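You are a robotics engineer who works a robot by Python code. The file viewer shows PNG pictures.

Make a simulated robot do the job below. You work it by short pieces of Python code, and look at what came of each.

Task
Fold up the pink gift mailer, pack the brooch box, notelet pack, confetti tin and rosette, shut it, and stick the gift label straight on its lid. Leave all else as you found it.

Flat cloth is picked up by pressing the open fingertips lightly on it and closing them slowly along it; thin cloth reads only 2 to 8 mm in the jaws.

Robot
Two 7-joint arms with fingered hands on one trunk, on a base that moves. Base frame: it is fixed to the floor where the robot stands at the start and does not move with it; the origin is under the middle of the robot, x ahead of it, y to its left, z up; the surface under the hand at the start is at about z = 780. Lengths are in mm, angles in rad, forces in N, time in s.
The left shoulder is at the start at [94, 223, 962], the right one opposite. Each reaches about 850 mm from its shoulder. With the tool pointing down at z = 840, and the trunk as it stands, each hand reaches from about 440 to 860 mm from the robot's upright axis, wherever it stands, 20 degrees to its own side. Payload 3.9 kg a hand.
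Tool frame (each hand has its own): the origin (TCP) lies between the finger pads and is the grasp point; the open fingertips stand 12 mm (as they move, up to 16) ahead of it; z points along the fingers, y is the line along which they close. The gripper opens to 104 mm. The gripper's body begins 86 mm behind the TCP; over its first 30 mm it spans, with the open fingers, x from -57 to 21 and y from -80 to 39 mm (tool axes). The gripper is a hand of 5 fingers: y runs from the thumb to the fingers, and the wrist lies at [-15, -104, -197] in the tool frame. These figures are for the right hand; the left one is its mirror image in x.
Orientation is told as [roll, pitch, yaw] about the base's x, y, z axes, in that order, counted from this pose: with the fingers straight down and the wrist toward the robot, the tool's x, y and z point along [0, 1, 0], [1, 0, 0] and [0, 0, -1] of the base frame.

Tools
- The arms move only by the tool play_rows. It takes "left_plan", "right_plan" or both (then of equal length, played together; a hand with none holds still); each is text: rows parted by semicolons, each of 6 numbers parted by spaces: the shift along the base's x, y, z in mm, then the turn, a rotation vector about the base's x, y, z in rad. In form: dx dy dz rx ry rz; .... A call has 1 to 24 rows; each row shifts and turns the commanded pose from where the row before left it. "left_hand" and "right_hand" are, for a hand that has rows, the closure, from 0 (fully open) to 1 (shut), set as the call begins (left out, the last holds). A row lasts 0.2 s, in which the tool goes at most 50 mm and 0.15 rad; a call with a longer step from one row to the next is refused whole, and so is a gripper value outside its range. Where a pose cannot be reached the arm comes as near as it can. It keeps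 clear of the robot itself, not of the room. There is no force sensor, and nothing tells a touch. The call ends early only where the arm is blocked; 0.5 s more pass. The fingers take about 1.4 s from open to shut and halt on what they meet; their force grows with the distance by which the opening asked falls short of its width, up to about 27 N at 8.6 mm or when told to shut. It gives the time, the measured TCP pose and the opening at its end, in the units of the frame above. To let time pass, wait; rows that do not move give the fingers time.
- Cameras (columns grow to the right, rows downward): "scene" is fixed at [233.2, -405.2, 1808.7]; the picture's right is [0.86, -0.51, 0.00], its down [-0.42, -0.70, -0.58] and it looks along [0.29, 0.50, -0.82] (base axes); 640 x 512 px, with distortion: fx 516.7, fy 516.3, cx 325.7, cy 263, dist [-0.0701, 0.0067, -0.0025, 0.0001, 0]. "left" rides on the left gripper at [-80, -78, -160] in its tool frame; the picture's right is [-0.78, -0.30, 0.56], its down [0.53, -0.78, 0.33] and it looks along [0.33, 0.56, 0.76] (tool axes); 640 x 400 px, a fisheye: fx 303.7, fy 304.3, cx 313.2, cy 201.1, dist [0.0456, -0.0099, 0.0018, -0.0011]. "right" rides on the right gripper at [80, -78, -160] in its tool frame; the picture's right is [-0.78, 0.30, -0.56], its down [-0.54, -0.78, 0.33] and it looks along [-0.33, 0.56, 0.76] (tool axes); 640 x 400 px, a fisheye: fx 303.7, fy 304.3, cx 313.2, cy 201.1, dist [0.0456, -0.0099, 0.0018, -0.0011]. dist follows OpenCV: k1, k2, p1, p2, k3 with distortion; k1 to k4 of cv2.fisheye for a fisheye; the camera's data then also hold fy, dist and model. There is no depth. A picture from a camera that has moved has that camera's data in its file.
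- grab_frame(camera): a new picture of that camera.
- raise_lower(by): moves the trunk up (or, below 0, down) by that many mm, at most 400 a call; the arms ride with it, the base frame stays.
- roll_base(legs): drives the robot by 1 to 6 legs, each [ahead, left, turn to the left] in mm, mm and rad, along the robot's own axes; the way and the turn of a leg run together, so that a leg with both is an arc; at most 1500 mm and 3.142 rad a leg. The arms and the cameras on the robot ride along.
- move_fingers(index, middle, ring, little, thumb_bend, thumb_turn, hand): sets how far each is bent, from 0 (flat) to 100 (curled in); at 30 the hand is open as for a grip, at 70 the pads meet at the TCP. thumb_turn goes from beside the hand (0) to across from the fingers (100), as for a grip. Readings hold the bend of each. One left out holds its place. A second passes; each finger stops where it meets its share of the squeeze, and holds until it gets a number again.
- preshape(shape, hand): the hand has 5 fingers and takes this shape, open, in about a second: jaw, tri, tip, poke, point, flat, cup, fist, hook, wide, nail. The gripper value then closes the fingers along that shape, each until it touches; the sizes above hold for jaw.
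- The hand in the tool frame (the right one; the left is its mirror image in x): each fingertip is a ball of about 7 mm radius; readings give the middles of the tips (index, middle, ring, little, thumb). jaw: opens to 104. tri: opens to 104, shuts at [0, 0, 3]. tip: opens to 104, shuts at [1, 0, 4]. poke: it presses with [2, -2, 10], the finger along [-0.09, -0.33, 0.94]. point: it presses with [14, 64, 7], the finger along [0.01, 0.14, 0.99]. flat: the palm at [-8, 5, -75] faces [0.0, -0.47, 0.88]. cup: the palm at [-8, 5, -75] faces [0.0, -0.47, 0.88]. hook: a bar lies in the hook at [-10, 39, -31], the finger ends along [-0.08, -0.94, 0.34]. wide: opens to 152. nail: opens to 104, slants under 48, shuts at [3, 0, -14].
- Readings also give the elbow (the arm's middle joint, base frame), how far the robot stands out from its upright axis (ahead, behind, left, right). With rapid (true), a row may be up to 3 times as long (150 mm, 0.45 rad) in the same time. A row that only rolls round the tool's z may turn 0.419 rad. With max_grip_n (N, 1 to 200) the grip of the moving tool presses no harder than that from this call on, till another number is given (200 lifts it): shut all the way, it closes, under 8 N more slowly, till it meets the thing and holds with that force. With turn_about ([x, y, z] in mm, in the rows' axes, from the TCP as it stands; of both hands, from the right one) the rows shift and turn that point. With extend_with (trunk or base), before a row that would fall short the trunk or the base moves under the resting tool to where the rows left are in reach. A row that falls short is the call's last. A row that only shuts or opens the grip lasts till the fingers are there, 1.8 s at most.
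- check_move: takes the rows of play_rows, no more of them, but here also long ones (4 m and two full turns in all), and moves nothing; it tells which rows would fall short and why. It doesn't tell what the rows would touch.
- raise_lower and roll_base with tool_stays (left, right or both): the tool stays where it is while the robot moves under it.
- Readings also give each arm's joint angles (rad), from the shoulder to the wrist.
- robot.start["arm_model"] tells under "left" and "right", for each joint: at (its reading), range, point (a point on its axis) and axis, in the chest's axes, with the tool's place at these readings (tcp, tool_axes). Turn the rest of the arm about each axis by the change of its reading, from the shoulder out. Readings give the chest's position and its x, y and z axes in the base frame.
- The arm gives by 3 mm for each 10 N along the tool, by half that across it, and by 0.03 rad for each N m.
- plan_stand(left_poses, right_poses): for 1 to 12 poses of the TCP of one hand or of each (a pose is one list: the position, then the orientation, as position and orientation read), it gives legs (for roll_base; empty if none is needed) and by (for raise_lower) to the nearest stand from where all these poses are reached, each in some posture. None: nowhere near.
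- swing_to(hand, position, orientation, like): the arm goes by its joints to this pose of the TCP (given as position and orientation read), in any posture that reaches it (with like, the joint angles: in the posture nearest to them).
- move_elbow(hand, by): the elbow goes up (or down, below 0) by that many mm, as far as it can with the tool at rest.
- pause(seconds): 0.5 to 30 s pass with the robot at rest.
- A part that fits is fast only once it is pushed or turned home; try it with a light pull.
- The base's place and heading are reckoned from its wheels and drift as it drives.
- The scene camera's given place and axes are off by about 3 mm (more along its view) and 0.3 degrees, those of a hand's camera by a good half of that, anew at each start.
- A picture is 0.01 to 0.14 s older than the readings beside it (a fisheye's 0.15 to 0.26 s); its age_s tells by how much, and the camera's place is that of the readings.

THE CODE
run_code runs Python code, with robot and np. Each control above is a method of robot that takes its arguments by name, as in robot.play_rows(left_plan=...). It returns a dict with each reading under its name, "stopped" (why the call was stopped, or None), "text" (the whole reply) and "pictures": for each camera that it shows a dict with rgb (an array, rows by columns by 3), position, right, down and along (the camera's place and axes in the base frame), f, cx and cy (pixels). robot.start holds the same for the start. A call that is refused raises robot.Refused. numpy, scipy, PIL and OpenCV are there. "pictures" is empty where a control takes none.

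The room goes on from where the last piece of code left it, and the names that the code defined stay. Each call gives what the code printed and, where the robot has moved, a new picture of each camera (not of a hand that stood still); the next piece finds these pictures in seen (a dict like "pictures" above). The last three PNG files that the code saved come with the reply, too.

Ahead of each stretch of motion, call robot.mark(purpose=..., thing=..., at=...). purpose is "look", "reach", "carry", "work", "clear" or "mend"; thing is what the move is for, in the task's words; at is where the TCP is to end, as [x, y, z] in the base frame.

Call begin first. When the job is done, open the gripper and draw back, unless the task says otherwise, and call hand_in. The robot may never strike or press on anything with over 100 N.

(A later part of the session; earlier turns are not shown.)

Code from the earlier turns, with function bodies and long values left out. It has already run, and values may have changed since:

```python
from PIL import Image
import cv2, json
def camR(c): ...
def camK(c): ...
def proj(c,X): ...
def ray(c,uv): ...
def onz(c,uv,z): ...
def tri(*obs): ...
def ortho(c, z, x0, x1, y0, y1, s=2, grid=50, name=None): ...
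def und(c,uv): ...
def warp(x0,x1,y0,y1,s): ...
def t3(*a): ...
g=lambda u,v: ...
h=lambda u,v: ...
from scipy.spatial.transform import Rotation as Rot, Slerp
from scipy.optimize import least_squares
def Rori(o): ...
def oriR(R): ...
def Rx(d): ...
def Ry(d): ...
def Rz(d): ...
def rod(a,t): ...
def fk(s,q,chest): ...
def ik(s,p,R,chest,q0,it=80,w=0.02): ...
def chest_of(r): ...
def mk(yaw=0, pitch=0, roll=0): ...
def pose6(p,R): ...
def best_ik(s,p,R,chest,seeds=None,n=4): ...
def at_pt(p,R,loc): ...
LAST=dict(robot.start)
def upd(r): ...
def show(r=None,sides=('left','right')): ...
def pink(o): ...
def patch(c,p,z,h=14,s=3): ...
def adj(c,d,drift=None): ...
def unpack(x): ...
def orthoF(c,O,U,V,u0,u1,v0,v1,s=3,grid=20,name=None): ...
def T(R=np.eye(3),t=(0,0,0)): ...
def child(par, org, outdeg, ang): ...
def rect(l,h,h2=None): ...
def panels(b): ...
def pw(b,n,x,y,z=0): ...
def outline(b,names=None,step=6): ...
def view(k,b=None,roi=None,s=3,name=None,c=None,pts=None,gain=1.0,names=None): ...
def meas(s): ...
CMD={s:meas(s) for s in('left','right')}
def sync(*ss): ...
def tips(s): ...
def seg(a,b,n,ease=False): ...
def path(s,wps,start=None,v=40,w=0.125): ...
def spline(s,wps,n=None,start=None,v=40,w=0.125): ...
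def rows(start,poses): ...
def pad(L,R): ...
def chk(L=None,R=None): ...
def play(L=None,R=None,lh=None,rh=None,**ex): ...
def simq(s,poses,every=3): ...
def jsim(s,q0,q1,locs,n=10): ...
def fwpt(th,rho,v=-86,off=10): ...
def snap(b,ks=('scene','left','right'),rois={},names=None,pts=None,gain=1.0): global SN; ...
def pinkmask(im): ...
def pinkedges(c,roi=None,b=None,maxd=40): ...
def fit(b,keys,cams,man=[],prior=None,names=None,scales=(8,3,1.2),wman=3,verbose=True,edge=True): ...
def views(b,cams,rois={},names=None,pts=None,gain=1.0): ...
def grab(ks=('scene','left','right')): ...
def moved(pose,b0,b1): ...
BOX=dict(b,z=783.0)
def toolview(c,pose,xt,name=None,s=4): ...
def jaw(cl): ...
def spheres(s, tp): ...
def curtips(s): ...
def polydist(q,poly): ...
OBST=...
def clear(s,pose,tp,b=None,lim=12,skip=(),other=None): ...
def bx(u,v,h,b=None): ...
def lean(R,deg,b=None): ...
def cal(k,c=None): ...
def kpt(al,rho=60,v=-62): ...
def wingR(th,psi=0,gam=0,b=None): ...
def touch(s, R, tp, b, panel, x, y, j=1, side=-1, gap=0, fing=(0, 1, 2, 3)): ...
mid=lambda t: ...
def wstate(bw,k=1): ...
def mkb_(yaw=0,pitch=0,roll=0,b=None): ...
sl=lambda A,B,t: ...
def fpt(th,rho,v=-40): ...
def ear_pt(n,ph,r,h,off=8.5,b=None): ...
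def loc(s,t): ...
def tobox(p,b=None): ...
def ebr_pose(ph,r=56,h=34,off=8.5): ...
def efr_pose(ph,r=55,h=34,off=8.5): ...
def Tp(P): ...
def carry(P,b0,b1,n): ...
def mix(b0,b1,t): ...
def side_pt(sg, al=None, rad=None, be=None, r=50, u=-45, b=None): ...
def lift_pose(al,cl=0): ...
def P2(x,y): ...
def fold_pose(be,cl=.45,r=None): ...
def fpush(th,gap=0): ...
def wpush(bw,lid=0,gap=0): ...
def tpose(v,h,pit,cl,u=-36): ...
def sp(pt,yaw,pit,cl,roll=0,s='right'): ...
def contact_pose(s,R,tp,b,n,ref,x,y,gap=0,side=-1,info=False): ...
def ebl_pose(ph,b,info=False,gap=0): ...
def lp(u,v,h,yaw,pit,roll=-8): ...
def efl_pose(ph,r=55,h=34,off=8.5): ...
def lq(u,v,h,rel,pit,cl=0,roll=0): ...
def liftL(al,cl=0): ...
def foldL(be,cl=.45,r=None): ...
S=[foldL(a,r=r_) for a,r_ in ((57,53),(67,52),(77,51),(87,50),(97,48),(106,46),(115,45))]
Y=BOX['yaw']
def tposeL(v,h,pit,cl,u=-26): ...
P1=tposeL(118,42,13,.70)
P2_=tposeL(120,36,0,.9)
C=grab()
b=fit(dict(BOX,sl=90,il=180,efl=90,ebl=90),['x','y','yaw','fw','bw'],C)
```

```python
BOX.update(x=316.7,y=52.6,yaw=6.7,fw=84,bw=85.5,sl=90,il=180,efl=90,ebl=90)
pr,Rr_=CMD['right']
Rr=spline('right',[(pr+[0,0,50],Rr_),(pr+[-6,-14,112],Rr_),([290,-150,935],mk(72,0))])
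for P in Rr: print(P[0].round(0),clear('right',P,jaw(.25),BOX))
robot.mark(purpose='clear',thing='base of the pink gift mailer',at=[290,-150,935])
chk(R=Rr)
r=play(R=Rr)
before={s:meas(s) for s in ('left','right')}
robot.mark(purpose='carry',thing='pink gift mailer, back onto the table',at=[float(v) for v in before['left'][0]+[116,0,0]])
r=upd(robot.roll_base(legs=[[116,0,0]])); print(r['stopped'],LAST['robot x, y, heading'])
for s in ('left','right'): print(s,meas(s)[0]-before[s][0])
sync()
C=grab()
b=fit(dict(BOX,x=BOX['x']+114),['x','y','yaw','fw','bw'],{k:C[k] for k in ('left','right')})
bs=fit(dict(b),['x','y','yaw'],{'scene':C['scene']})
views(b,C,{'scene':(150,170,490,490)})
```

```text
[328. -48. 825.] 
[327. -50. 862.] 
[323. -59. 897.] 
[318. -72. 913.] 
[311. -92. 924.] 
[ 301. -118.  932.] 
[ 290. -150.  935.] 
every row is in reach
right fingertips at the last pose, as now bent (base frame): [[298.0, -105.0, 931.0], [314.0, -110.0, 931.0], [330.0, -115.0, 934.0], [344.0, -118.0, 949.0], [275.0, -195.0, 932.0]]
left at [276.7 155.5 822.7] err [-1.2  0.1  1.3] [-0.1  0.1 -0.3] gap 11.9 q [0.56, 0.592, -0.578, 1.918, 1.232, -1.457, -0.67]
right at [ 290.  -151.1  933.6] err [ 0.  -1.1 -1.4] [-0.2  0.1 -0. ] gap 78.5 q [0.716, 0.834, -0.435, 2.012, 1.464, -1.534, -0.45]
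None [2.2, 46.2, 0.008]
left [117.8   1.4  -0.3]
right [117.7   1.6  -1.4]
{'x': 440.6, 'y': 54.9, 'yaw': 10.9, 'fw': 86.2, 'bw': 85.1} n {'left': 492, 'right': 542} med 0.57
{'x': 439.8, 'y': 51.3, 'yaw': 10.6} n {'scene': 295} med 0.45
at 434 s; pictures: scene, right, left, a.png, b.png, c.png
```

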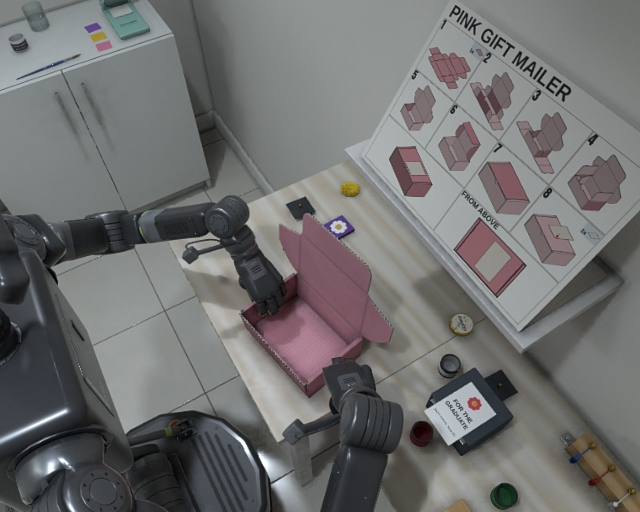

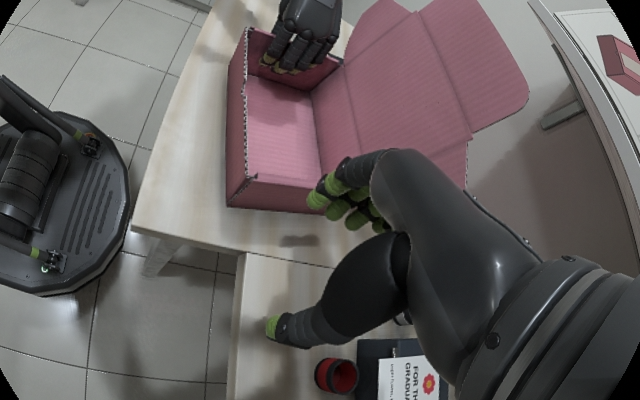

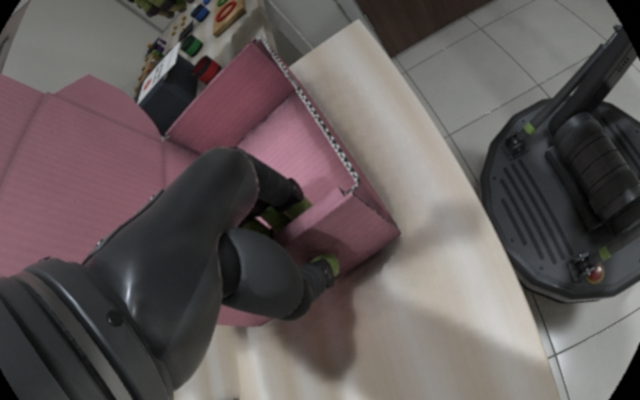

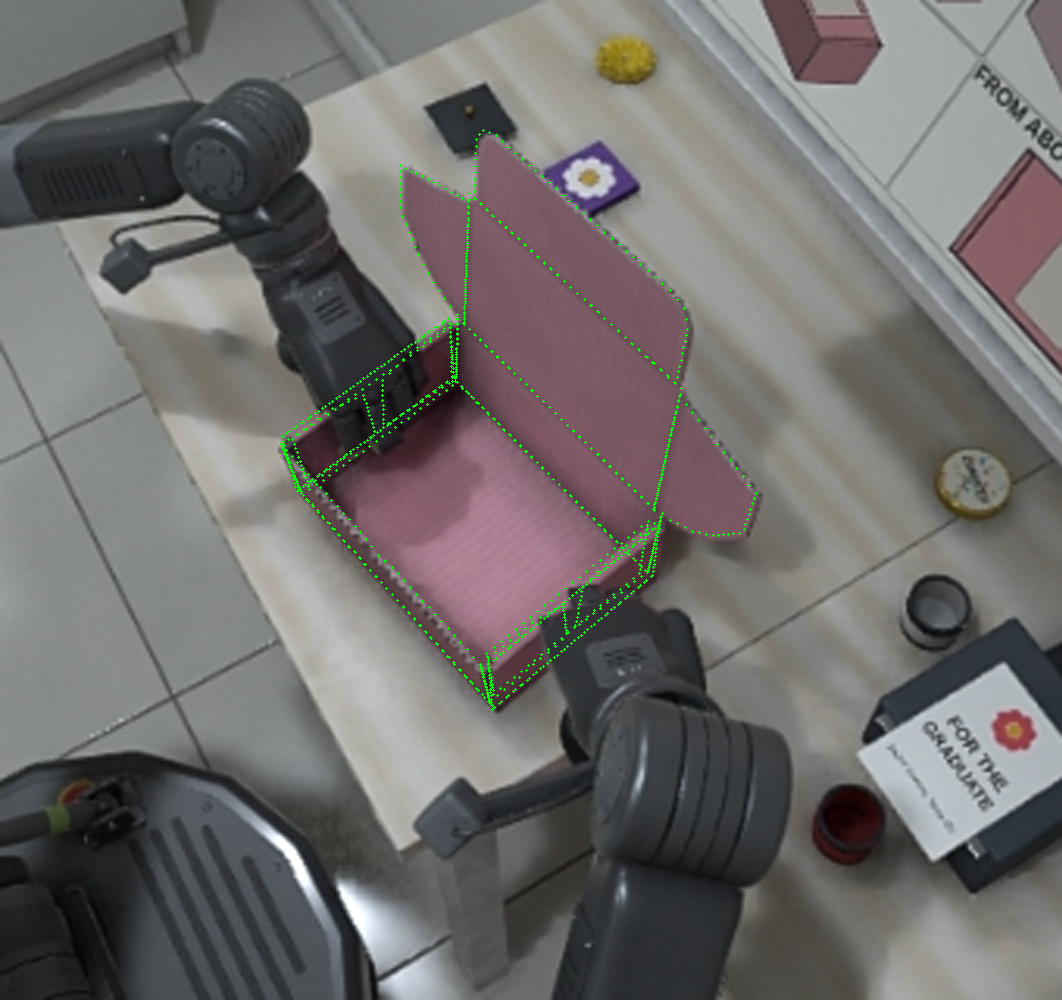

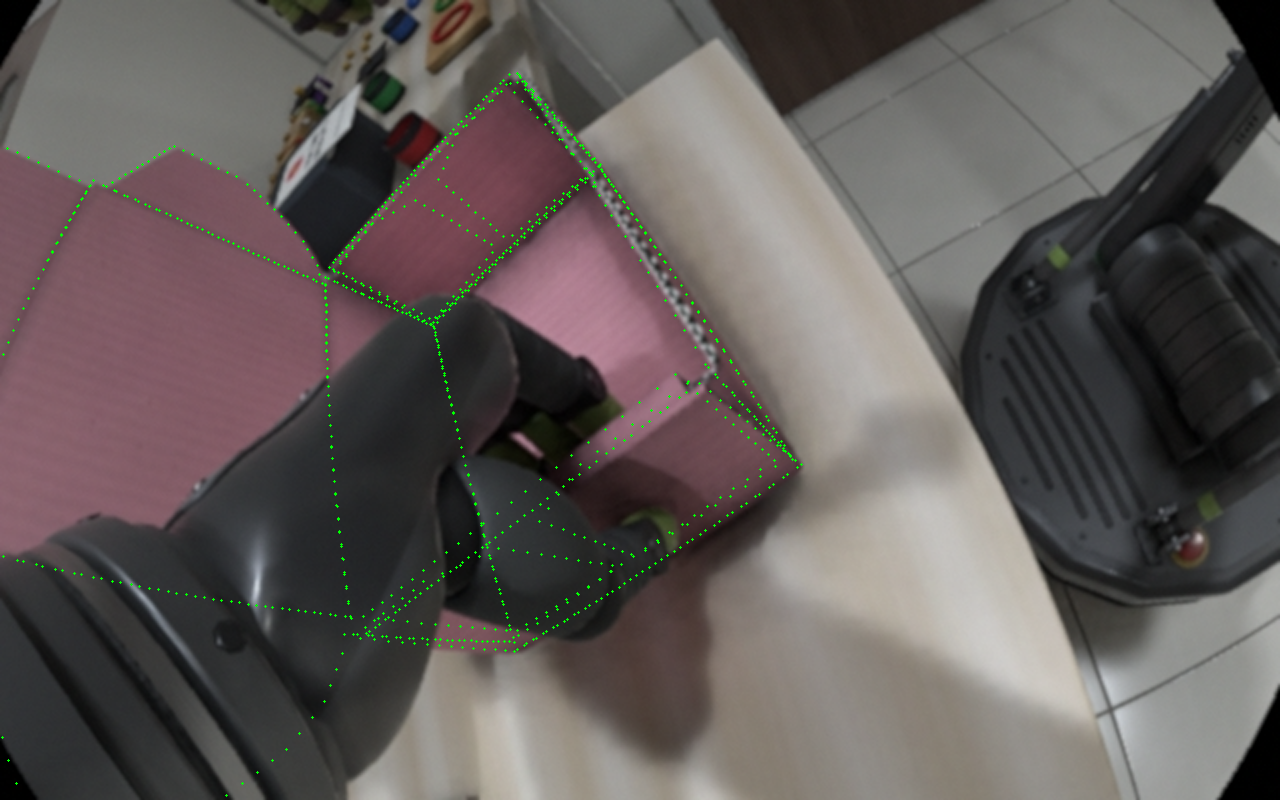

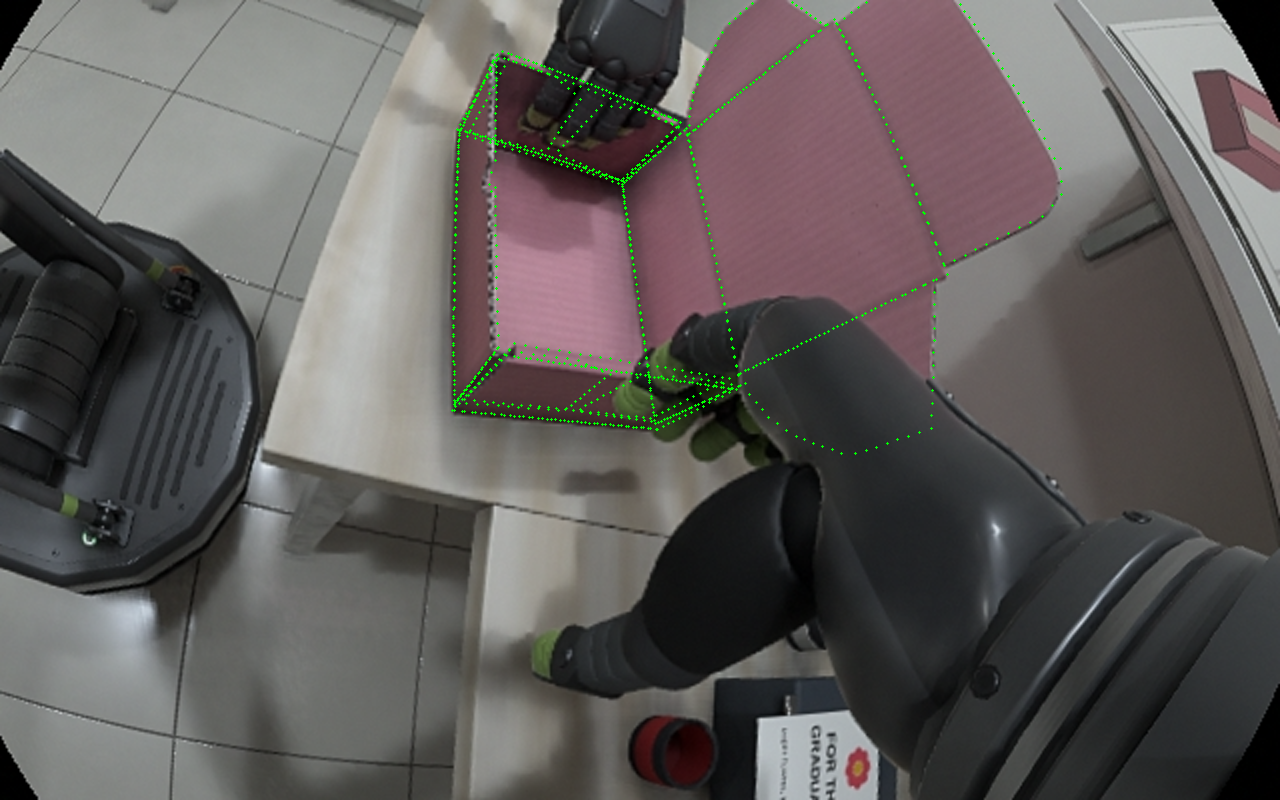

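```python
SOFF=np.array([-1.3,-0.1,0.])
OBST={k:(lo+[0.8,3,0],hi+[0.8,3,0]) for k,(lo,hi) in OBST.items()}
BOX.update({k:float(v) for k,v in b.items()})
C=grab()
view('scene',None,None,2,'a.png',c=C['scene'])
view('left',b,None,2,'b.png',c=C['left'])
view('right',b,None,2,'c.png',c=C['right'])
show()
print({k:v for k,v in LAST.items() if k not in('text',)})
```

```text
stopped: None t 433.5
left [394.5, 156.9, 822.4] [-0.002, -0.002, -1.456] gap 11.8 q [0.562, 0.59, -0.578, 1.916, 1.234, -1.457, -0.67] elb [174.4, 441.4, 918.1]
right [407.7, -149.5, 932.2] [0.0, 0.005, 1.26] gap 78.5 q [0.717, 0.834, -0.435, 2.012, 1.464, -1.534, -0.452] elb [182.6, -415.4, 985.7]
{'stopped': None, 'clock': 433.5, 'left_position': [394.5, 156.9, 822.4], 'left_orientation': [-0.002, -0.002, -1.456], 'left_finger_gap': 11.8, 'left_shape': 'jaw', 'left_bend': [66.0, 67.0, 67.0, 69.0, 67.0, 100.0], 'left_fingertips': [[-4.6, 13.4, 3.3], [11.4, 11.7, 2.7], [26.9, 11.4, -0.4], [42.1, 11.3, -11.7], [-0.9, -5.8, 0.0]], 'left_joint angles': [0.562, 0.59, -0.578, 1.916, 1.234, -1.457, -0.67], 'left_elbow': [174.4, 441.4, 918.1], 'right_position': [407.7, -149.5, 932.2], 'right_orientation': [0.0, 0.005, 1.26], 'right_finger_gap': 78.5, 'right_shape': 'jaw', 'right_bend': [40.0, 40.0, 40.0, 41.0, 39.0, 99.0], 'right_fingertips': [[6.1, 45.8, 4.6], [-11.0, 45.5, 3.5], [-27.6, 46.2, 1.1], [-42.3, 47.7, -13.7], [0.3, -47.9, 3.4]], 'right_joint angles': [0.717, 0.834, -0.435, 2.012, 1.464, -1.534, -0.452], 'right_elbow': [182.6, -415.4, 985.7], 'trunk travel left (down, up)': [-270.0, 121.0], 'robot x, y, heading': [2.2, 46.2, 0.008], 'stands out': [475.0, 384.0, 474.0, 541.0], 'chest position': [-12.6, 45.0, 1154.9], 'chest axes': [[0.9984, 0.0028, -0.0557], [-0.0028, 1.0, 0.0004], [0.0557, -0.0003,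 0.9984]], 'pictures': {'scene': {'position': array([ 233.2, -405.2, 1808.7]), 'right': array([ 0.861, -0.508,  0.   ]), 'down': array([-0.416, -0.704, -0.575]), 'along': array([ 0.292,  0.495, -0.818]), 'f': 516.7, 'cx': 325.7, 'cy': 263.0, 'fy': 516.3, 'dist': array([-0.07 ,  0.007, -0.003,  0.   ,  0.   ]), 'model': 'radial', 'age_s': 0.023, 'rgb': array([[[127, 131, 131],
        [127, 130, 130],
        [128, 132, 131],
        ...,
        [108, 109, 106],
        [108, 110, 106],
        [107, 109, 105]],

       [[128, 132, 131],
        [128, 133, 132],
        [129, 134, 133],
        ...,
        [109, 109, 106],
        [110, 111, 107],
        [107, 109, 105]],

       [[128, 133, 132],
        [128, 132, 131],
        [128, 133, 131],
        ...,
        [110, 110, 107],
        [109, 110, 108],
        [109, 110, 107]],

       ...,

       [[ 94, 100, 108],
        [ 96, 102, 110],
        [ 97, 103, 111],
        ...,
        [121, 105,  78],
        [118, 101,  73],
        [116,  99,  70]],

       [[ 93,  99, 108],
        [ 93, 100, 108],
        [ 94, 101, 109],
        ...,
        [123, 107,  80],
        [120, 103,  75],
        [117, 100,  72]],

       [[ 92,  97, 107],
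        [ 91,  97, 106],
        [ 93, 100, 108],
        ...,
        [124, 108,  80],
        [122, 106,  78],
        [118, 102,  74]]], shape=(512, 640, 3), dtype=uint8)}, 'right': {'position': array([ 378. ,  -60.3, 1167.6]), 'right': array([ 0.295, -0.777,  0.556]), 'down': array([-0.778, -0.533, -0.332]), 'along': array([ 0.554, -0.335, -0.762]), 'f': 303.7, 'cx': 313.2, 'cy': 201.1, 'fy': 304.3, 'dist': array([ 0.046, -0.01 ,  0.002, -0.001]), 'model': 'fisheye', 'age_s': 0.17, 'rgb': array([[[0, 1, 0],
        [0, 0, 0],
        [0, 0, 0],
        ...,
        [0, 0, 0],
        [0, 0, 1],
        [0, 0, 0]],

       [[0, 0, 0],
        [0, 0, 0],
        [1, 1, 0],
        ...,
        [0, 0, 0],
        [0, 1, 0],
        [0, 0, 0]],

       [[0, 0, 0],
        [1, 1, 1],
        [0, 0, 0],
        ...,
        [1, 1, 1],
        [0, 1, 0],
        [0, 0, 0]],

       ...,

       [[0, 0, 0],
        [0, 0, 0],
        [0, 1, 0],
        ...,
        [0, 0, 0],
        [1, 0, 0],
        [0, 0, 0]],

       [[0, 0, 0],
        [0, 0, 0],
        [0, 1, 1],
        ...,
        [0, 0, 0],
        [0, 0, 1],
        [0, 0, 1]],

       [[0, 1, 0],
        [0, 0, 0],
        [0, 0, 0],
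        ...,
        [0, 0, 0],
        [0, 1, 1],
        [1, 1, 1]]], shape=(400, 640, 3), dtype=uint8)}, 'left': {'position': array([ 408.1,  232.8, 1129.3]), 'right': array([-0.296, -0.776, -0.556]), 'down': array([-0.778,  0.534, -0.332]), 'along': array([ 0.554,  0.335, -0.762]), 'f': 303.7, 'cx': 313.2, 'cy': 201.1, 'fy': 304.3, 'dist': array([ 0.046, -0.01 ,  0.002, -0.001]), 'model': 'fisheye', 'age_s': 0.182, 'rgb': array([[[0, 0, 0],
        [0, 0, 0],
        [0, 0, 0],
        ...,
        [0, 0, 0],
        [0, 0, 1],
        [1, 0, 2]],

       [[0, 0, 0],
        [0, 0, 0],
        [0, 0, 0],
        ...,
        [0, 0, 0],
        [0, 0, 0],
        [1, 0, 2]],

       [[1, 2, 1],
        [0, 0, 0],
        [1, 0, 0],
        ...,
        [0, 0, 0],
        [0, 0, 0],
        [0, 0, 0]],

       ...,

       [[0, 0, 0],
        [0, 1, 0],
        [0, 1, 0],
        ...,
        [0, 0, 0],
        [0, 0, 0],
        [0, 0, 0]],

       [[0, 0, 0],
        [0, 1, 0],
        [0, 1, 0],
        ...,
        [0, 0, 0],
        [0, 0, 0],
        [0, 0, 0]],

       [[0, 0, 1],
        [0, 0, 0],
        [1, 2, 0],
        ...,
        [0, 0, 0],
        [0, 0, 0],
        [0, 0, 0]]], shape=(400, 640, 3), dtype=uint8)}}, 'arm_model': {'left': {'at': [1.6345, 0.99903, -0.47229, 2.03052, 1.28439, -2.01202, 0.71628], 'range': [[-1.15192, 2.96706], [-0.40143, 2.56563], [-2.56563, 2.56563], [0.03491, 2.51327], [-2.86234, 2.86234], [-2.00713, 2.00713], [-3.00197, 3.00197]], 'point': [[37.4, 152.9, 0.2], [37.4, 222.4, 0.2], [90.4, 305.0, 3.8], [220.6, 493.0, 30.4], [238.0, 448.3, 116.9], [248.2, 326.1, 281.9], [293.0, 326.2, 249.9]], 'axis': [[0.0002, -1.0, -0.0007], [-0.0662, -0.0007, 0.9978], [-0.5398, -0.841, -0.0364], [0.7775, -0.4815, -0.4047], [-0.0498, 0.5942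, -0.8027], [-0.3818, -0.754, -0.5345], [-0.8132, -0.0007, 0.5819]], 'slides': [False, False, False, False, False, False, False], 'tcp': [406.9, 311.3, 125.0], 'tool_axes': [[-0.0004, 1.0, 0.0007], [0.9542, 0.0001, 0.2993], [0.2993, 0.0008, -0.9542]]}, 'right': {'at': [2.15025, 0.66759, -0.98192, 2.06106, -1.67237, 2.01236, -1.85528], 'range': [[-1.15192, 2.96706], [-0.40143, 2.56563], [-2.56563, 2.56563], [0.03491, 2.51327], [-2.86234, 2.86234], [-2.00713, 2.00713], [-3.00197, 3.00197]], 'point': [[37.4, -154.2, 0.0], [37.5, -223.7, -0.1], [101.9, -284.6, 42.3], [254.9, -413.6, 156.2], [248.4, -334.4, 215.0], [207.5, -156.1, 308.8], [252.2, -156.1, 276.8]], 'axis': [[0.0002, -1.0, -0.0007], [0.5497, 0.0007, -0.8353], [0.6561, -0.6193, 0.4313], [-0.7443, -0.4367, 0.5053], [-0.199, 0.8673, 0.4564], [-0.5588, 0.2821, -0.7798], [0.8129, 0.0003, -0.5824]], 'slides': [False, False, False, False, False, False, False], 'tcp': [366.1, -141.0, 151.8], 'tool_axes': [[0.0007, 1.0, 0.0014], [0.9543, -0.001, 0.2987], [0.2987, 0.0012, -0.9543]]}}, "left joints allow a turn about the tool's z of": [2.967, -2.269], "right joints allow a turn about the tool's z of": [3.142, -2.967], 'right hand out of reach, approached as far as the arm can': 'row 9 (row 9: joint 4 at its end (1 is at the shoulder); short by 10.0 mm and 0.0 rad)'}
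at 434 s; pictures: a.png, b.png, c.png
```

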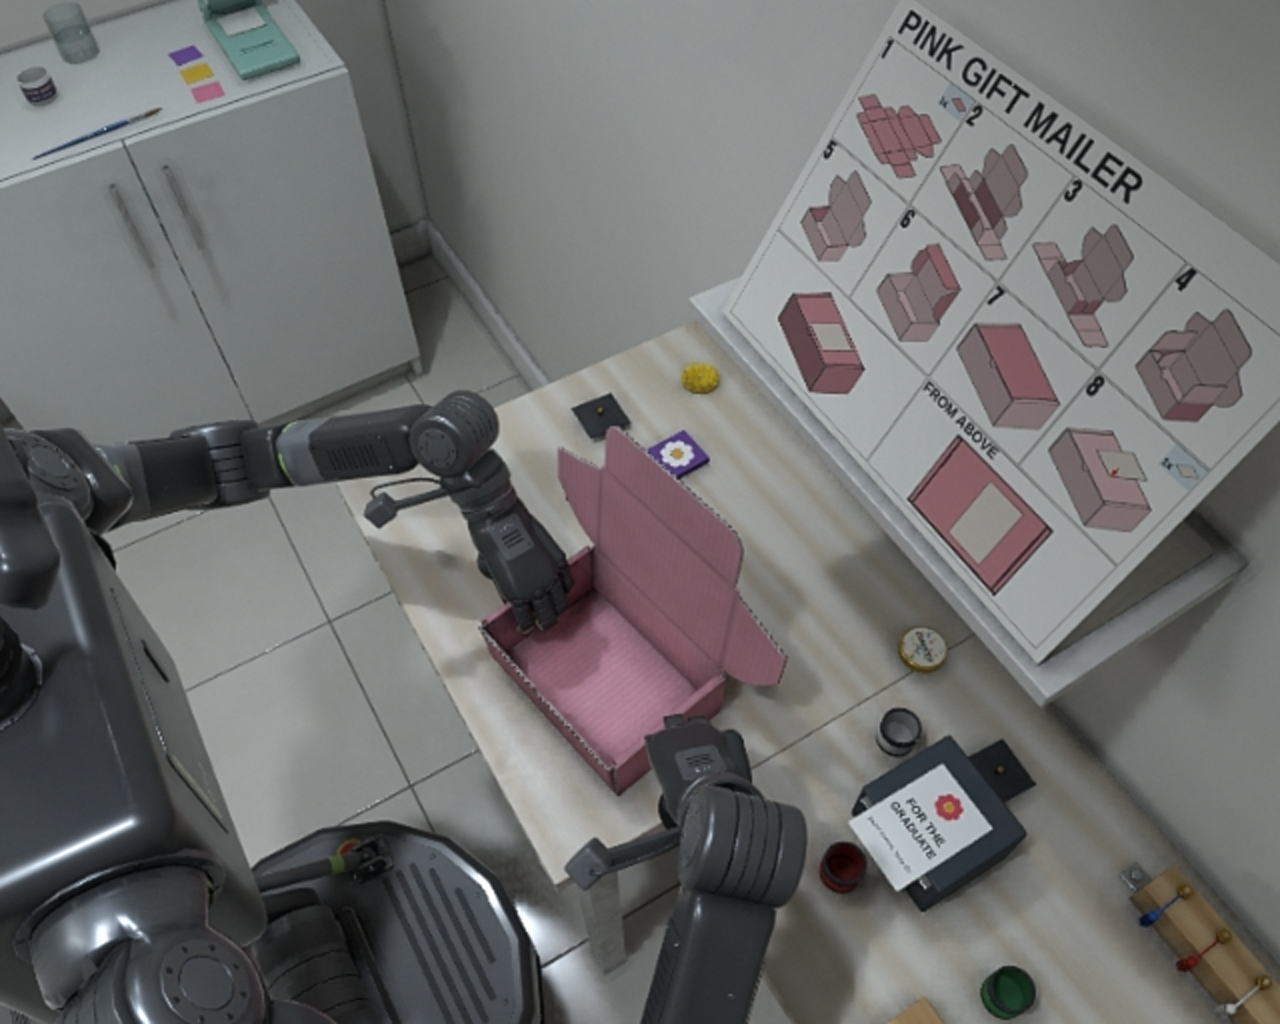

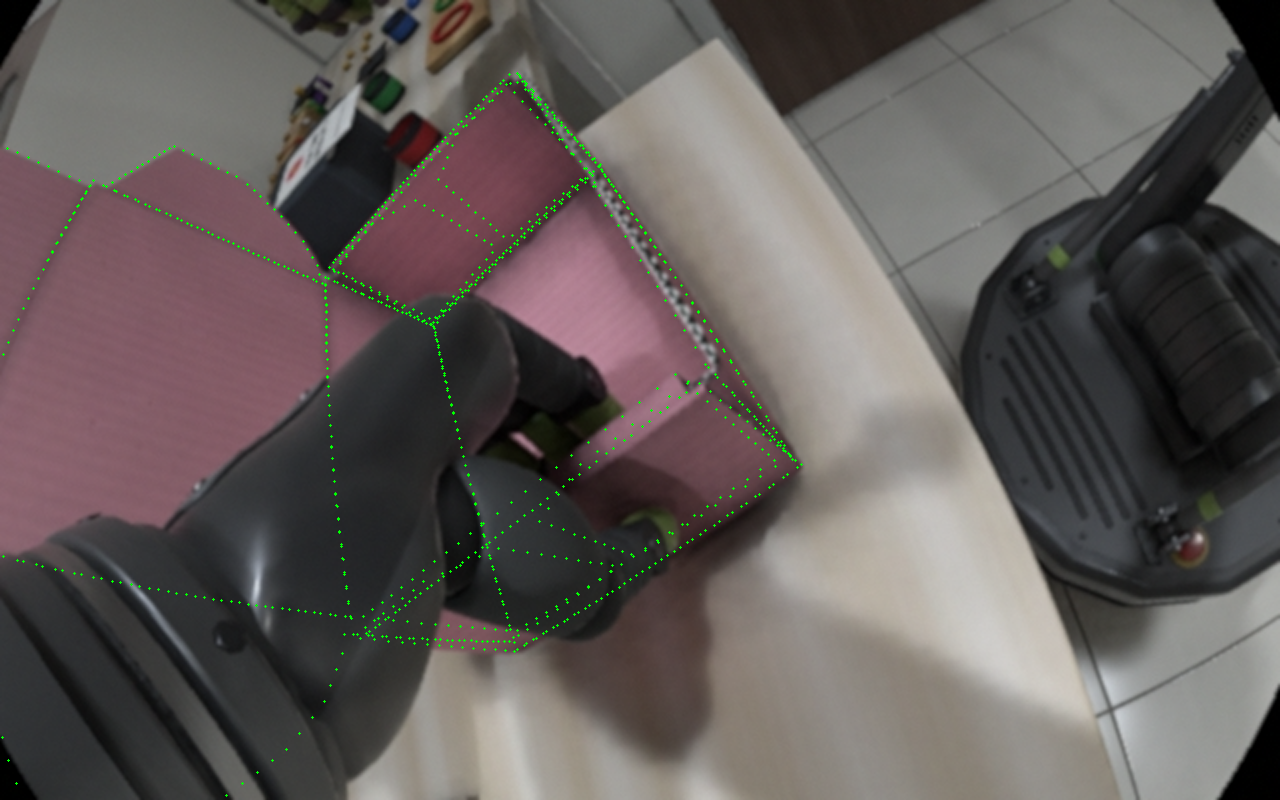

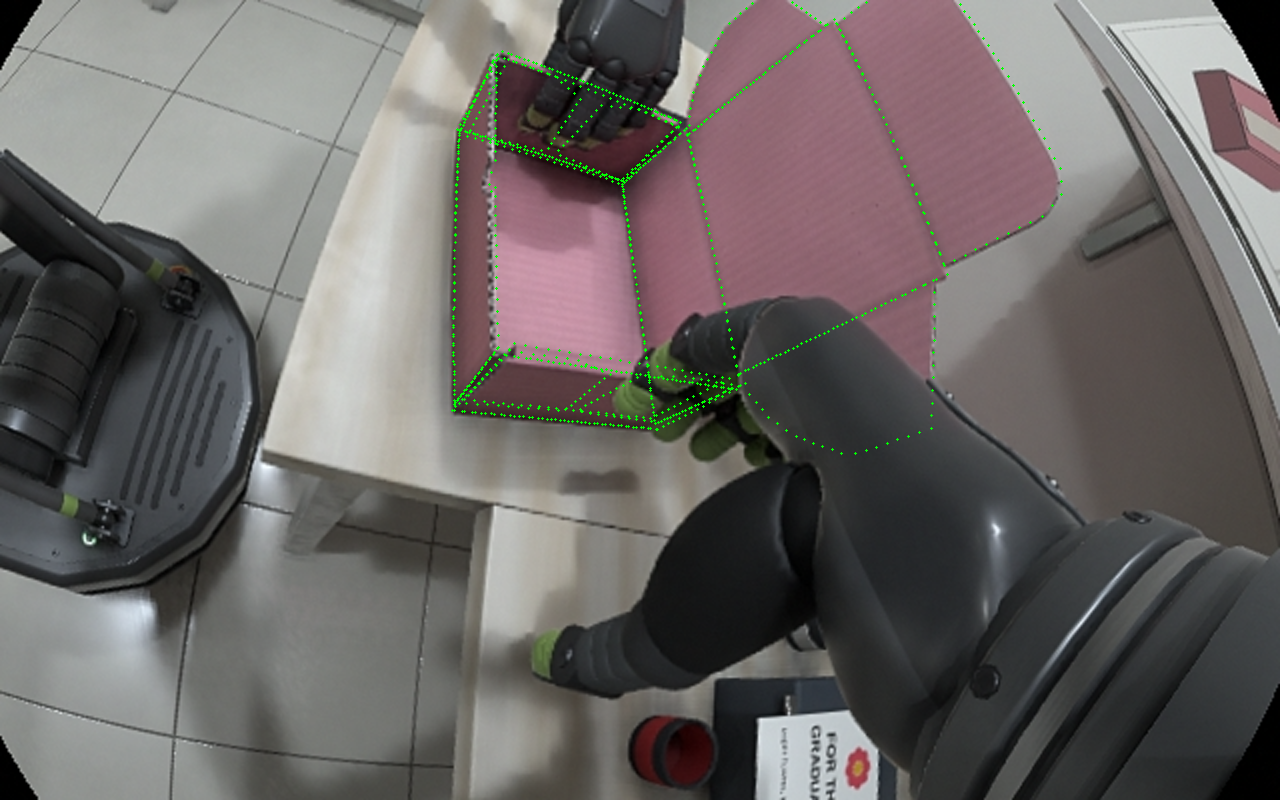

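```python
c0=cal('scene',robot.start['pictures']['scene'])
def crop(c,P,r=28,s=10,gain=1.0):
    u,v=proj(c,np.array(P,float)); u=int(round(u)); v=int(round(v))
    x0,y0=max(u-r,0),max(v-r,0)
    o=cv2.resize(c['rgb'][y0:y0+2*r,x0:x0+2*r],None,fx=s,fy=s,interpolation=cv2.INTER_CUBIC)
    o=np.clip(o*gain,0,255).astype(np.uint8)
    O=np.zeros((2*r*s,2*r*s,3),np.uint8); O[:o.shape[0],:o.shape[1]]=o
    cv2.putText(O,'%d,%d'%(x0,y0),(3,15),0,0.5,(255,255,0),1)
    return O
IT={'brooch':(438,388,790),'note':(663,283,786),'tin':(765,-91,790),'ros':(770,385,790)}
a=[crop(c0,p,gain=1.2) for p in IT.values()]
Image.fromarray(np.vstack([np.hstack(a[:2]),np.hstack(a[2:])])).save('a.png')
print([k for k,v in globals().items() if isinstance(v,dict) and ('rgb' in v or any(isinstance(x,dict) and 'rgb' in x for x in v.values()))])
```

```text
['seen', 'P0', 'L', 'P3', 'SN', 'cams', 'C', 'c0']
at 434 s; pictures: a.png
```

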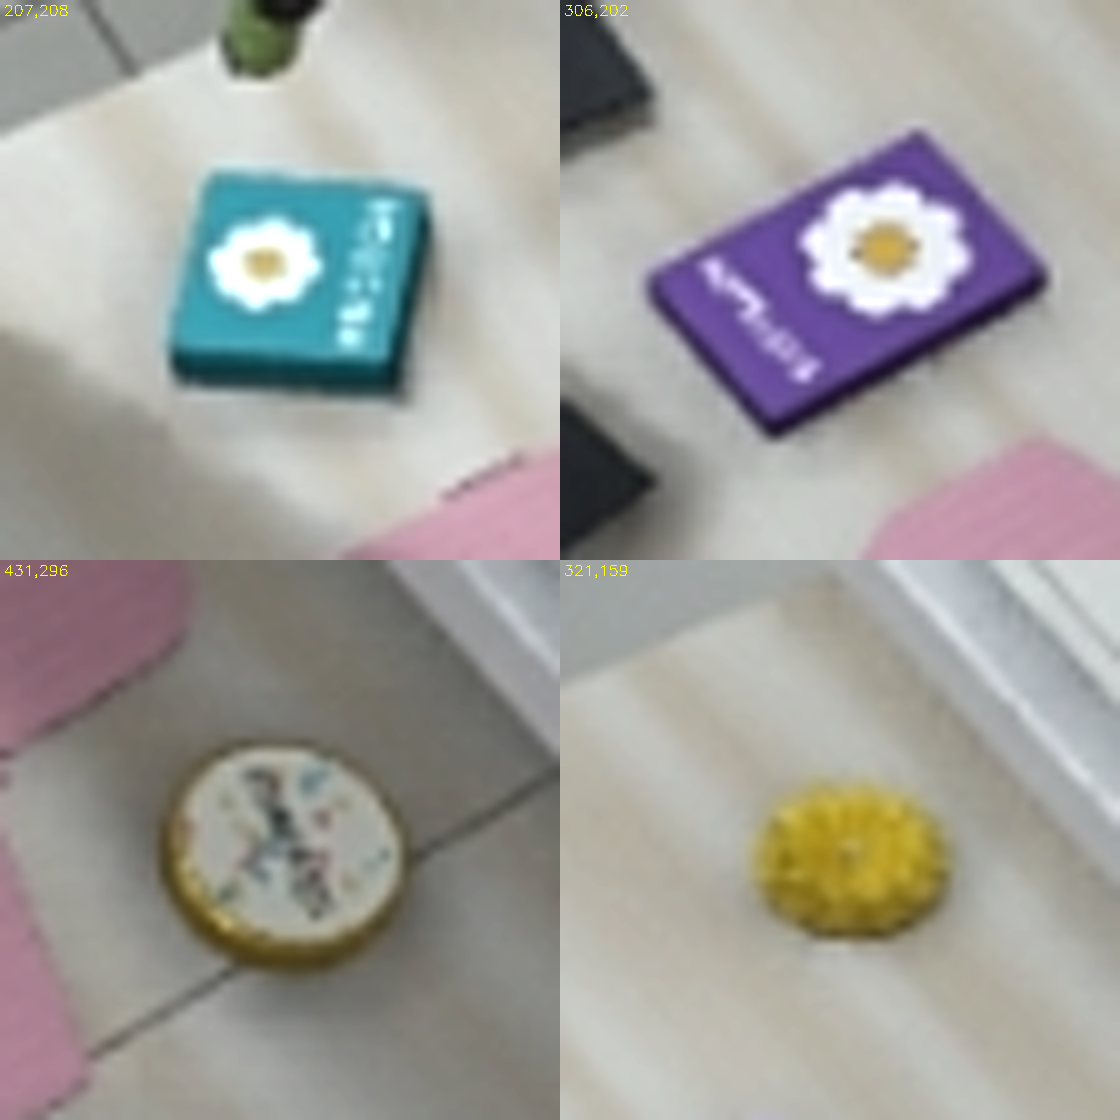

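```python
def cuv(o,px,s=10): return np.array(o,float)+(np.array(px,float)+0.5)/s-0.5
def boxcorners(x):
    cx,cy,yaw,a,c,h=x; R=Rz(yaw)
    top=[R@np.array([sx*a/2,sy*c/2,0])+[cx,cy,780+h] for sx,sy in[(-1,1),(1,1),(1,-1),(-1,-1)]]
    return np.array(top),np.array(top)-[0,0,h]
def fitbox(obs,x0):
    def rs(x):
        t,bt=boxcorners(x); return np.concatenate([proj(c,(t if top else bt)[i])-uv for c,top,i,uv in obs])
    s=least_squares(rs,x0); print(s.x.round(1),np.abs(s.fun).max().round(2)); return s.x
o=(207,208)
obsB=[(c0,1,0,cuv(o,(210,172))),(c0,1,1,cuv(o,(431,190))),(c0,1,2,cuv(o,(393,366))),(c0,1,3,cuv(o,(168,347))),(c0,0,3,cuv(o,(175,381))),(c0,0,2,cuv(o,(395,398)))]
XB=fitbox(obsB,[438,388,-35,55,55,15])
o=(306,202)
obsN=[(c0,1,1,cuv(o,(358,128))),(c0,1,2,cuv(o,(489,270))),(c0,1,3,cuv(o,(212,422))),(c0,1,0,cuv(o,(85,280))),(c0,0,3,cuv(o,(212,440)))]
XN=fitbox(obsN,[663,283,0,87,57,10])
a=[crop(C['scene'],p,gain=1.2) for p in list(IT.values())[1:]]
Image.fromarray(np.hstack(a)).save('a.png')
for k in ['P0','L','P3','SN','cams']:
    v=globals()[k]; print(k,list(v.keys())[:12])
```

```text
[442.3 388.9 -35.9  56.4  55.7  13.5] 0.26
[664.2 284.6   4.5  85.5  55.9   6.8] 0.15
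P0 ['scene', 'right', 'left']
L ['position', 'right', 'down', 'along', 'f', 'cx', 'cy', 'fy', 'dist', 'model', 'age_s', 'rgb']
P3 ['scene', 'right', 'left']
SN ['scene', 'left']
cams ['scene', 'left', 'right']
at 434 s; pictures: a.png
```

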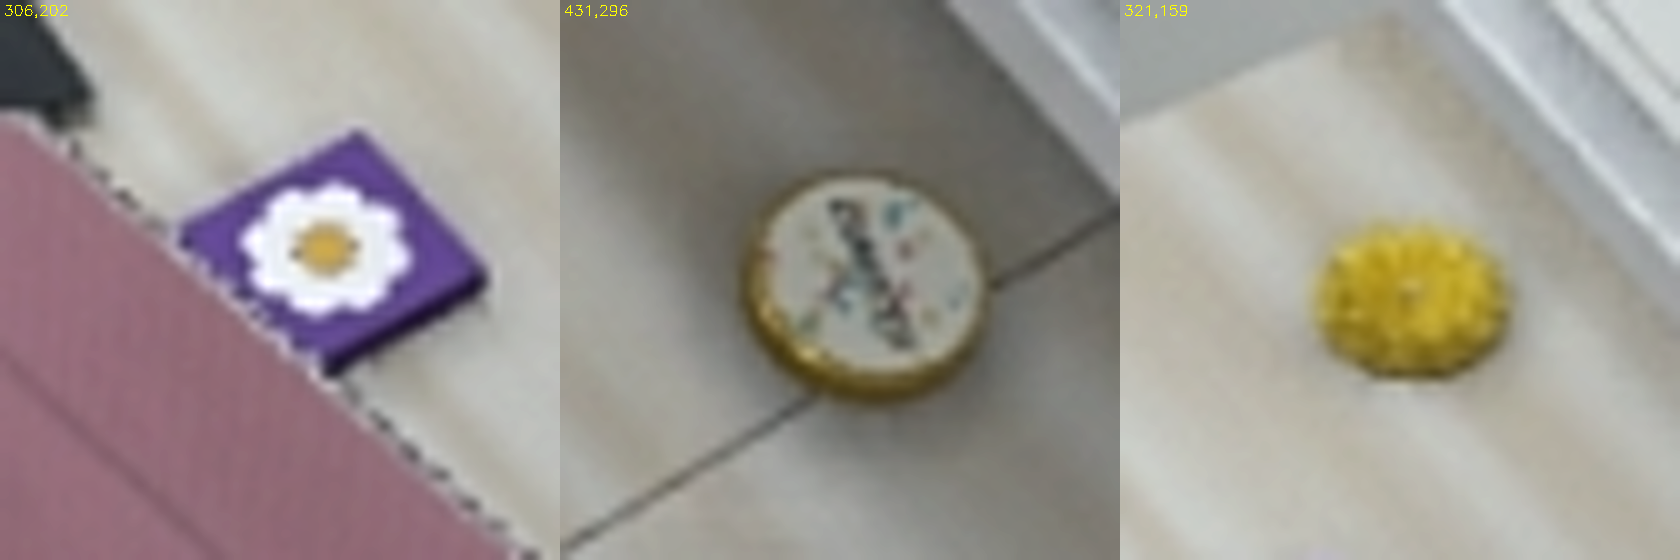

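```python
S0=robot.start
print(S0['chest position'],S0['chest axes'],S0['trunk travel left (down, up)'])
CH170=chest_of(LAST); RB=np.array([2.2,46.2,0])
CH0=(Rz(np.degrees(0.008))@np.array(S0['chest position'])+RB, Rz(np.degrees(0.008))@np.array(S0['chest axes']).T)
def chest_at(rz):
    t=rz/170; rv=Rot.from_matrix(CH170[1]@CH0[1].T).as_rotvec()
    return CH0[0]+(CH170[0]-CH0[0])*t, Rot.from_rotvec(rv*t).as_matrix()@CH0[1]
def simw(s,wps,rz,q=None,start=None,pr=True):
    q=np.array(LAST[s+'_joint angles']) if q is None else q; ch=chest_at(rz); cur=start or CMD[s]
    for wp in wps:
        worst=0
        for p,R in path(s,[wp],start=cur):
            q,e,ea,pts=ik(s,p,R,ch,q); worst=max(worst,e+ea)
        cur=(np.array(wp[0],float),wp[1])
        if pr: print(np.round(wp[0]),q.round(2),'err %.1f'%worst,'elb',pts[3].round(0),'sw %.0f'%np.linalg.norm(pts[5]-pts[1]))
    return q,cur
Y=b['yaw']
for rz in(170,100,30):
  for yw in (Y,Y-90):
    print('raise',rz,'yaw',round(yw))
    simw('left',[((400,170,900),mk(-83)),((442,389,900),mk(-36)),((442,389,795),mk(-36)),(bx(0,100,125),mk(yw)),(bx(0,-40,125),mk(yw)),(bx(0,-40,16),mk(yw)),(bx(0,30,125),mk(yw)),((664,285,850),mk(-85.5)),((664,285,793),mk(-85.5)),((770,385,793),mk(0))],rz)
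for yw in (Y,Y-90):
  for u in (-5,5,12):
    print(round(yw),u,clear('left',(bx(u,-45,17),mk(yw)),jaw(0.35),b,lim=14,skip=('base','table')))
```

```text
[57.8, -0.0, 973.4] [[0.9546, -0.0002, -0.2978], [0.0, 1.0, -0.0007], [0.2978, 0.0007, 0.9546]] [-100.0, 291.0]
raise 170 yaw 11
[400 170 900] [ 0.7   0.61 -0.51  1.97  1.35 -1.6  -0.55] err 0.0 elb [204. 447. 946.] sw 382
[442 389 900] [ 0.35  0.98 -0.06  1.91  1.27 -1.36 -0.27] err 0.0 elb [ 96. 539. 984.] sw 398
[442 389 795] [ 0.19  0.88 -0.11  1.79  1.16 -1.16 -0.42] err 0.0 elb [ 72. 518. 947.] sw 425
[422. 153. 908.] [ 0.98  0.54 -1.05  2.21  0.49 -1.94  1.35] err 0.1 elb [261. 421. 986.] sw 319
[448.  16. 908.] [ 1.08  0.12 -1.17  1.85  0.39 -1.98  1.41] err 0.0 elb [309. 290. 991.] sw 412
[448.  16. 798.] [ 0.93  0.16 -1.31  1.73  0.25 -1.74  1.47] err 0.0 elb [278. 303. 949.] sw 439
[435.  84. 908.] [ 1.04  0.32 -1.13  2.05  0.44 -1.98  1.4 ] err 0.0 elb [293. 356. 987.] sw 362
[664 285 850] [ 1.57 -0.   -1.04  0.05  1.71 -1.54 -1.98] err 189.1 elb [ 352.  250. 1145.] sw 631
[664 285 793] [ 1.38  0.17 -1.19  0.28  1.89 -1.44 -1.86] err 132.3 elb [ 342.  307. 1081.] sw 629
[770 385 793] [ 1.32 -0.22 -1.39  0.05  2.18 -0.89 -0.98] err 493.3 elb [ 326.  177. 1063.] sw 631
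raise 170 yaw -79
[400 170 900] [ 0.7   0.61 -0.51  1.97  1.35 -1.6  -0.55] err 0.0 elb [204. 447. 946.] sw 382
[442 389 900] [ 0.35  0.98 -0.06  1.91  1.27 -1.36 -0.27] err 0.0 elb [ 96. 539. 984.] sw 398
[442 389 795] [ 0.19  0.88 -0.11  1.79  1.16 -1.16 -0.42] err 0.0 elb [ 72. 518. 947.] sw 425
[422. 153. 908.] [ 0.76  0.55 -0.54  1.92  1.29 -1.6  -0.49] err 0.0 elb [222. 430. 948.] sw 395
[448.  16. 908.] [ 0.91  0.22 -0.75  1.7   1.08 -1.54 -0.36] err 0.0 elb [278. 325. 953.] sw 446
[448.  16. 798.] [ 0.74  0.23 -0.81  1.59  0.99 -1.33 -0.52] err 0.0 elb [240. 330. 914.] sw 471
[435.  84. 908.] [ 0.85  0.39 -0.66  1.83  1.18 -1.57 -0.41] err 0.0 elb [254. 381. 948.] sw 416
[664 285 850] [ 1.57  0.09 -0.71  0.07  1.34 -1.48 -1.88] err 132.9 elb [ 352.  285. 1152.] sw 631
[664 285 793] [ 1.45  0.07 -0.89  0.13  1.57 -1.43 -1.95] err 154.9 elb [ 349.  277. 1110.] sw 631
[770 385 793] [ 1.33 -0.04 -1.49  0.05  2.12 -0.84 -0.76] err 490.6 elb [ 337.  237. 1059.] sw 631
raise 100 yaw 11
[400 170 900] [ 0.93  0.59 -0.44  2.1   1.47 -1.75 -0.35] err 0.0 elb [259. 445. 891.] sw 350
[442 389 900] [ 0.54  1.    0.07  2.02  1.36 -1.58 -0.16] err 0.0 elb [135. 546. 920.] sw 369
[442 389 795] [ 0.26  0.9   0.09  1.99  1.21 -1.39 -0.31] err 0.0 elb [ 94. 527. 876.] sw 378
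[422. 153. 908.] [ 1.51  0.6  -1.23  2.31  0.91 -1.98  1.64] err 0.1 elb [ 328.  439. 1020.] sw 291
[448.  16. 908.] [ 1.6   0.16 -1.36  1.94  0.87 -1.97  1.74] err 0.0 elb [ 377.  304. 1039.] sw 389
[448.  16. 798.] [ 1.44  0.19 -1.55  1.92  0.66 -1.82  1.8 ] err 0.0 elb [365. 313. 982.] sw 396
[435.  84. 908.] [ 1.59  0.38 -1.33  2.15  0.91 -1.97  1.73] err 0.0 elb [ 362.  373. 1037.] sw 336
[664 285 850] [ 1.64  0.3  -1.2   0.25  1.86 -1.57 -1.57] err 0.1 elb [ 370.  349. 1054.] sw 630
[664 285 793] [ 1.55  0.28 -1.2   0.2   1.87 -1.5  -1.64] err 3.7 elb [ 369.  342. 1027.] sw 631
[770 385 793] [ 1.58  0.27 -1.44  0.13  1.58 -0.81 -0.2 ] err 8.1 elb [ 371.  337. 1031.] sw 631
raise 100 yaw -79
[400 170 900] [ 0.93  0.59 -0.44  2.1   1.47 -1.75 -0.35] err 0.0 elb [259. 445. 891.] sw 350
[442 389 900] [ 0.54  1.    0.07  2.02  1.36 -1.58 -0.16] err 0.0 elb [135. 546. 920.] sw 369
[442 389 795] [ 0.26  0.9   0.09  1.99  1.21 -1.39 -0.31] err 0.0 elb [ 94. 527. 876.] sw 378
[422. 153. 908.] [ 0.99  0.53 -0.48  2.04  1.4  -1.75 -0.29] err 0.0 elb [277. 428. 896.] sw 365
[448.  16. 908.] [ 1.14  0.2  -0.72  1.82  1.17 -1.68 -0.18] err 0.0 elb [331. 323. 909.] sw 418
[448.  16. 798.] [ 0.93  0.26 -0.8   1.8   1.04 -1.49 -0.32] err 0.0 elb [287. 340. 856.] sw 424
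[435.  84. 908.] [ 1.08  0.38 -0.62  1.95  1.28 -1.71 -0.21] err 0.0 elb [309. 379. 901.] sw 386
[664 285 850] [ 1.58  0.26 -0.63  0.25  1.31 -1.64 -1.56] err 0.1 elb [ 371.  343. 1045.] sw 630
[664 285 793] [ 1.57  0.2  -0.64  0.05  1.31 -1.54 -1.72] err 3.7 elb [ 375.  325. 1040.] sw 631
[770 385 793] [ 1.55  0.25 -0.85  0.13  1.01 -0.84 -0.21] err 8.1 elb [ 371.  337. 1031.] sw 631
raise 30 yaw 11
[400 170 900] [ 1.23  0.54 -0.37  2.15  1.63 -1.89 -0.13] err 0.0 elb [325. 434. 851.] sw 336
[442 389 900] [ 0.85  1.    0.13  2.06  1.47 -1.82 -0.04] err 0.0 elb [194. 547. 863.] sw 359
[442 389 795] [ 0.46  0.89  0.26  2.12  1.29 -1.65 -0.21] err 0.0 elb [140. 527. 801.] sw 344
[422. 153. 908.] [ 1.94  0.6  -1.24  2.33  1.27 -1.99  1.77] err 0.0 elb [ 360.  439. 1033.] sw 285
[448.  16. 908.] [ 1.99  0.16 -1.36  1.97  1.19 -1.97  1.85] err 0.0 elb [ 403.  303. 1054.] sw 383
[448.  16. 798.] [ 1.82  0.17 -1.56  2.03  0.97 -1.86  1.95] err 0.0 elb [408. 307. 993.] sw 367
[435.  84. 908.] [ 1.99  0.37 -1.33  2.17  1.24 -1.97  1.85] err 0.0 elb [ 389.  372. 1051.] sw 330
[664 285 850] [ 1.78  0.52 -1.18  0.72  1.89 -1.6  -1.26] err 0.1 elb [374. 418. 990.] sw 603
[664 285 793] [ 1.68  0.53 -1.19  0.75  1.88 -1.52 -1.31] err 0.0 elb [371. 421. 962.] sw 601
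[770 385 793] [ 1.76  0.58 -1.43  0.78  1.33 -0.98  0.22] err 0.0 elb [365. 435. 981.] sw 598
raise 30 yaw -79
[400 170 900] [ 1.23  0.54 -0.37  2.15  1.63 -1.89 -0.13] err 0.0 elb [325. 434. 851.] sw 336
[442 389 900] [ 0.85  1.    0.13  2.06  1.47 -1.82 -0.04] err 0.0 elb [194. 547. 863.] sw 359
[442 389 795] [ 0.46  0.89  0.26  2.12  1.29 -1.65 -0.21] err 0.0 elb [140. 527. 801.] sw 344
[422. 153. 908.] [ 1.28  0.5  -0.42  2.09  1.55 -1.88 -0.09] err 0.0 elb [340. 420. 860.] sw 352
[448.  16. 908.] [ 1.42  0.18 -0.69  1.88  1.3  -1.78 -0.  ] err 0.0 elb [385. 317. 881.] sw 405
[448.  16. 798.] [ 1.17  0.26 -0.79  1.94  1.14 -1.61 -0.12] err 0.0 elb [344. 342. 813.] sw 390
[435.  84. 908.] [ 1.36  0.34 -0.58  2.01  1.43 -1.82 -0.02] err 0.0 elb [367. 371. 870.] sw 373
[664 285 850] [ 1.62  0.4  -0.59  0.72  1.37 -1.8  -1.25] err 0.1 elb [384. 389. 950.] sw 603
[664 285 793] [ 1.52  0.41 -0.59  0.75  1.37 -1.73 -1.3 ] err 0.0 elb [376. 391. 918.] sw 601
[770 385 793] [ 1.52  0.45 -0.65  0.78  0.75 -1.21  0.06] err 0.0 elb [371. 404. 919.] sw 598
11 -5 fw:t 11
11 5 bw:m 5,r 9,i 11; lid:m 13
11 12 bw:m -2,r 2,i 4,l 10; lid:m 7,r 10,l 14
-79 -5 ebr:m -6,r -4,l 6,rT 11; efr:i 0,m 3,iT 12,mT 14; sr:m -4,r 0,i 3,l 9; irs:m -1,r 2,l 4,i 5; ir:m -10,r -9,i -6,l 0
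-79 5 ebr:m -7,r -4,i 4,l 6; efr:i 0,iT 12,m 12; sr:m -4,r 0,i 3,l 9; irs:m -1,r 2,l 4,i 5; ir:m -10,r -9,i -6,l 0
-79 12 bw:l 12,lT 13; ebr:m -7,r -4,i 0,l 6; efr:i 4,iT 14; lid:wrist 9,palm 11,l 12; tuck:wrist 9; sr:m -4,r 0,i 3,l 9; irs:m -1,r 2,l 4,i 5; ir:m -10,r -9,i -6,l 0
at 434 s; pictures: none, as the robot has not moved
```

```python
def sweep(s,P,tp,b,lim=10,skip=(),other=None,every=1):
    for i,p in enumerate(P):
        if i%every and i!=len(P)-1: continue
        t=tp(i) if callable(tp) else tp
        o=(other[0][min(i,len(other[0])-1)],other[1]) if other else None
        r=clear(s,p,t,b,lim=lim,skip=skip,other=o)
        if r: print(s,i,p[0].round(0),r)
RB_=mk(XB[2]); gB=at_pt([XB[0],XB[1],795],RB_,loc('left',[-6,0,0]))
p0,R0_=CMD['left']
PL=[(p0,R0_)]*2+spline('left',[(p0+[0,0,45],R0_),(p0+[0,25,72],mk(-78)),((415,290,890),mk(-55)),(gB+[0,0,55],RB_)],v=36)
PR=spline('right',[((470,-190,935),mk(66)),((540,-200,935),mk(55))],n=len(PL))
print(len(PL),len(PR))
sweep('left',PL[3:],jaw(.25),b,lim=12)
sweep('right',PR,jaw(.25),b,lim=15)
chk(PL,PR)
```

```text
11 11
every row is in reach
left fingertips at the last pose, as now bent (base frame): [[446.0, 372.0, 848.0], [454.0, 386.0, 848.0], [464.0, 399.0, 852.0], [472.0, 411.0, 863.0], [433.0, 386.0, 851.0]]
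right fingertips at the last pose, as now bent (base frame): [[562.0, -159.0, 933.0], [576.0, -168.0, 933.0], [590.0, -178.0, 936.0], [602.0, -185.0, 951.0], [513.0, -238.0, 934.0]]
at 434 s; pictures: scene
```

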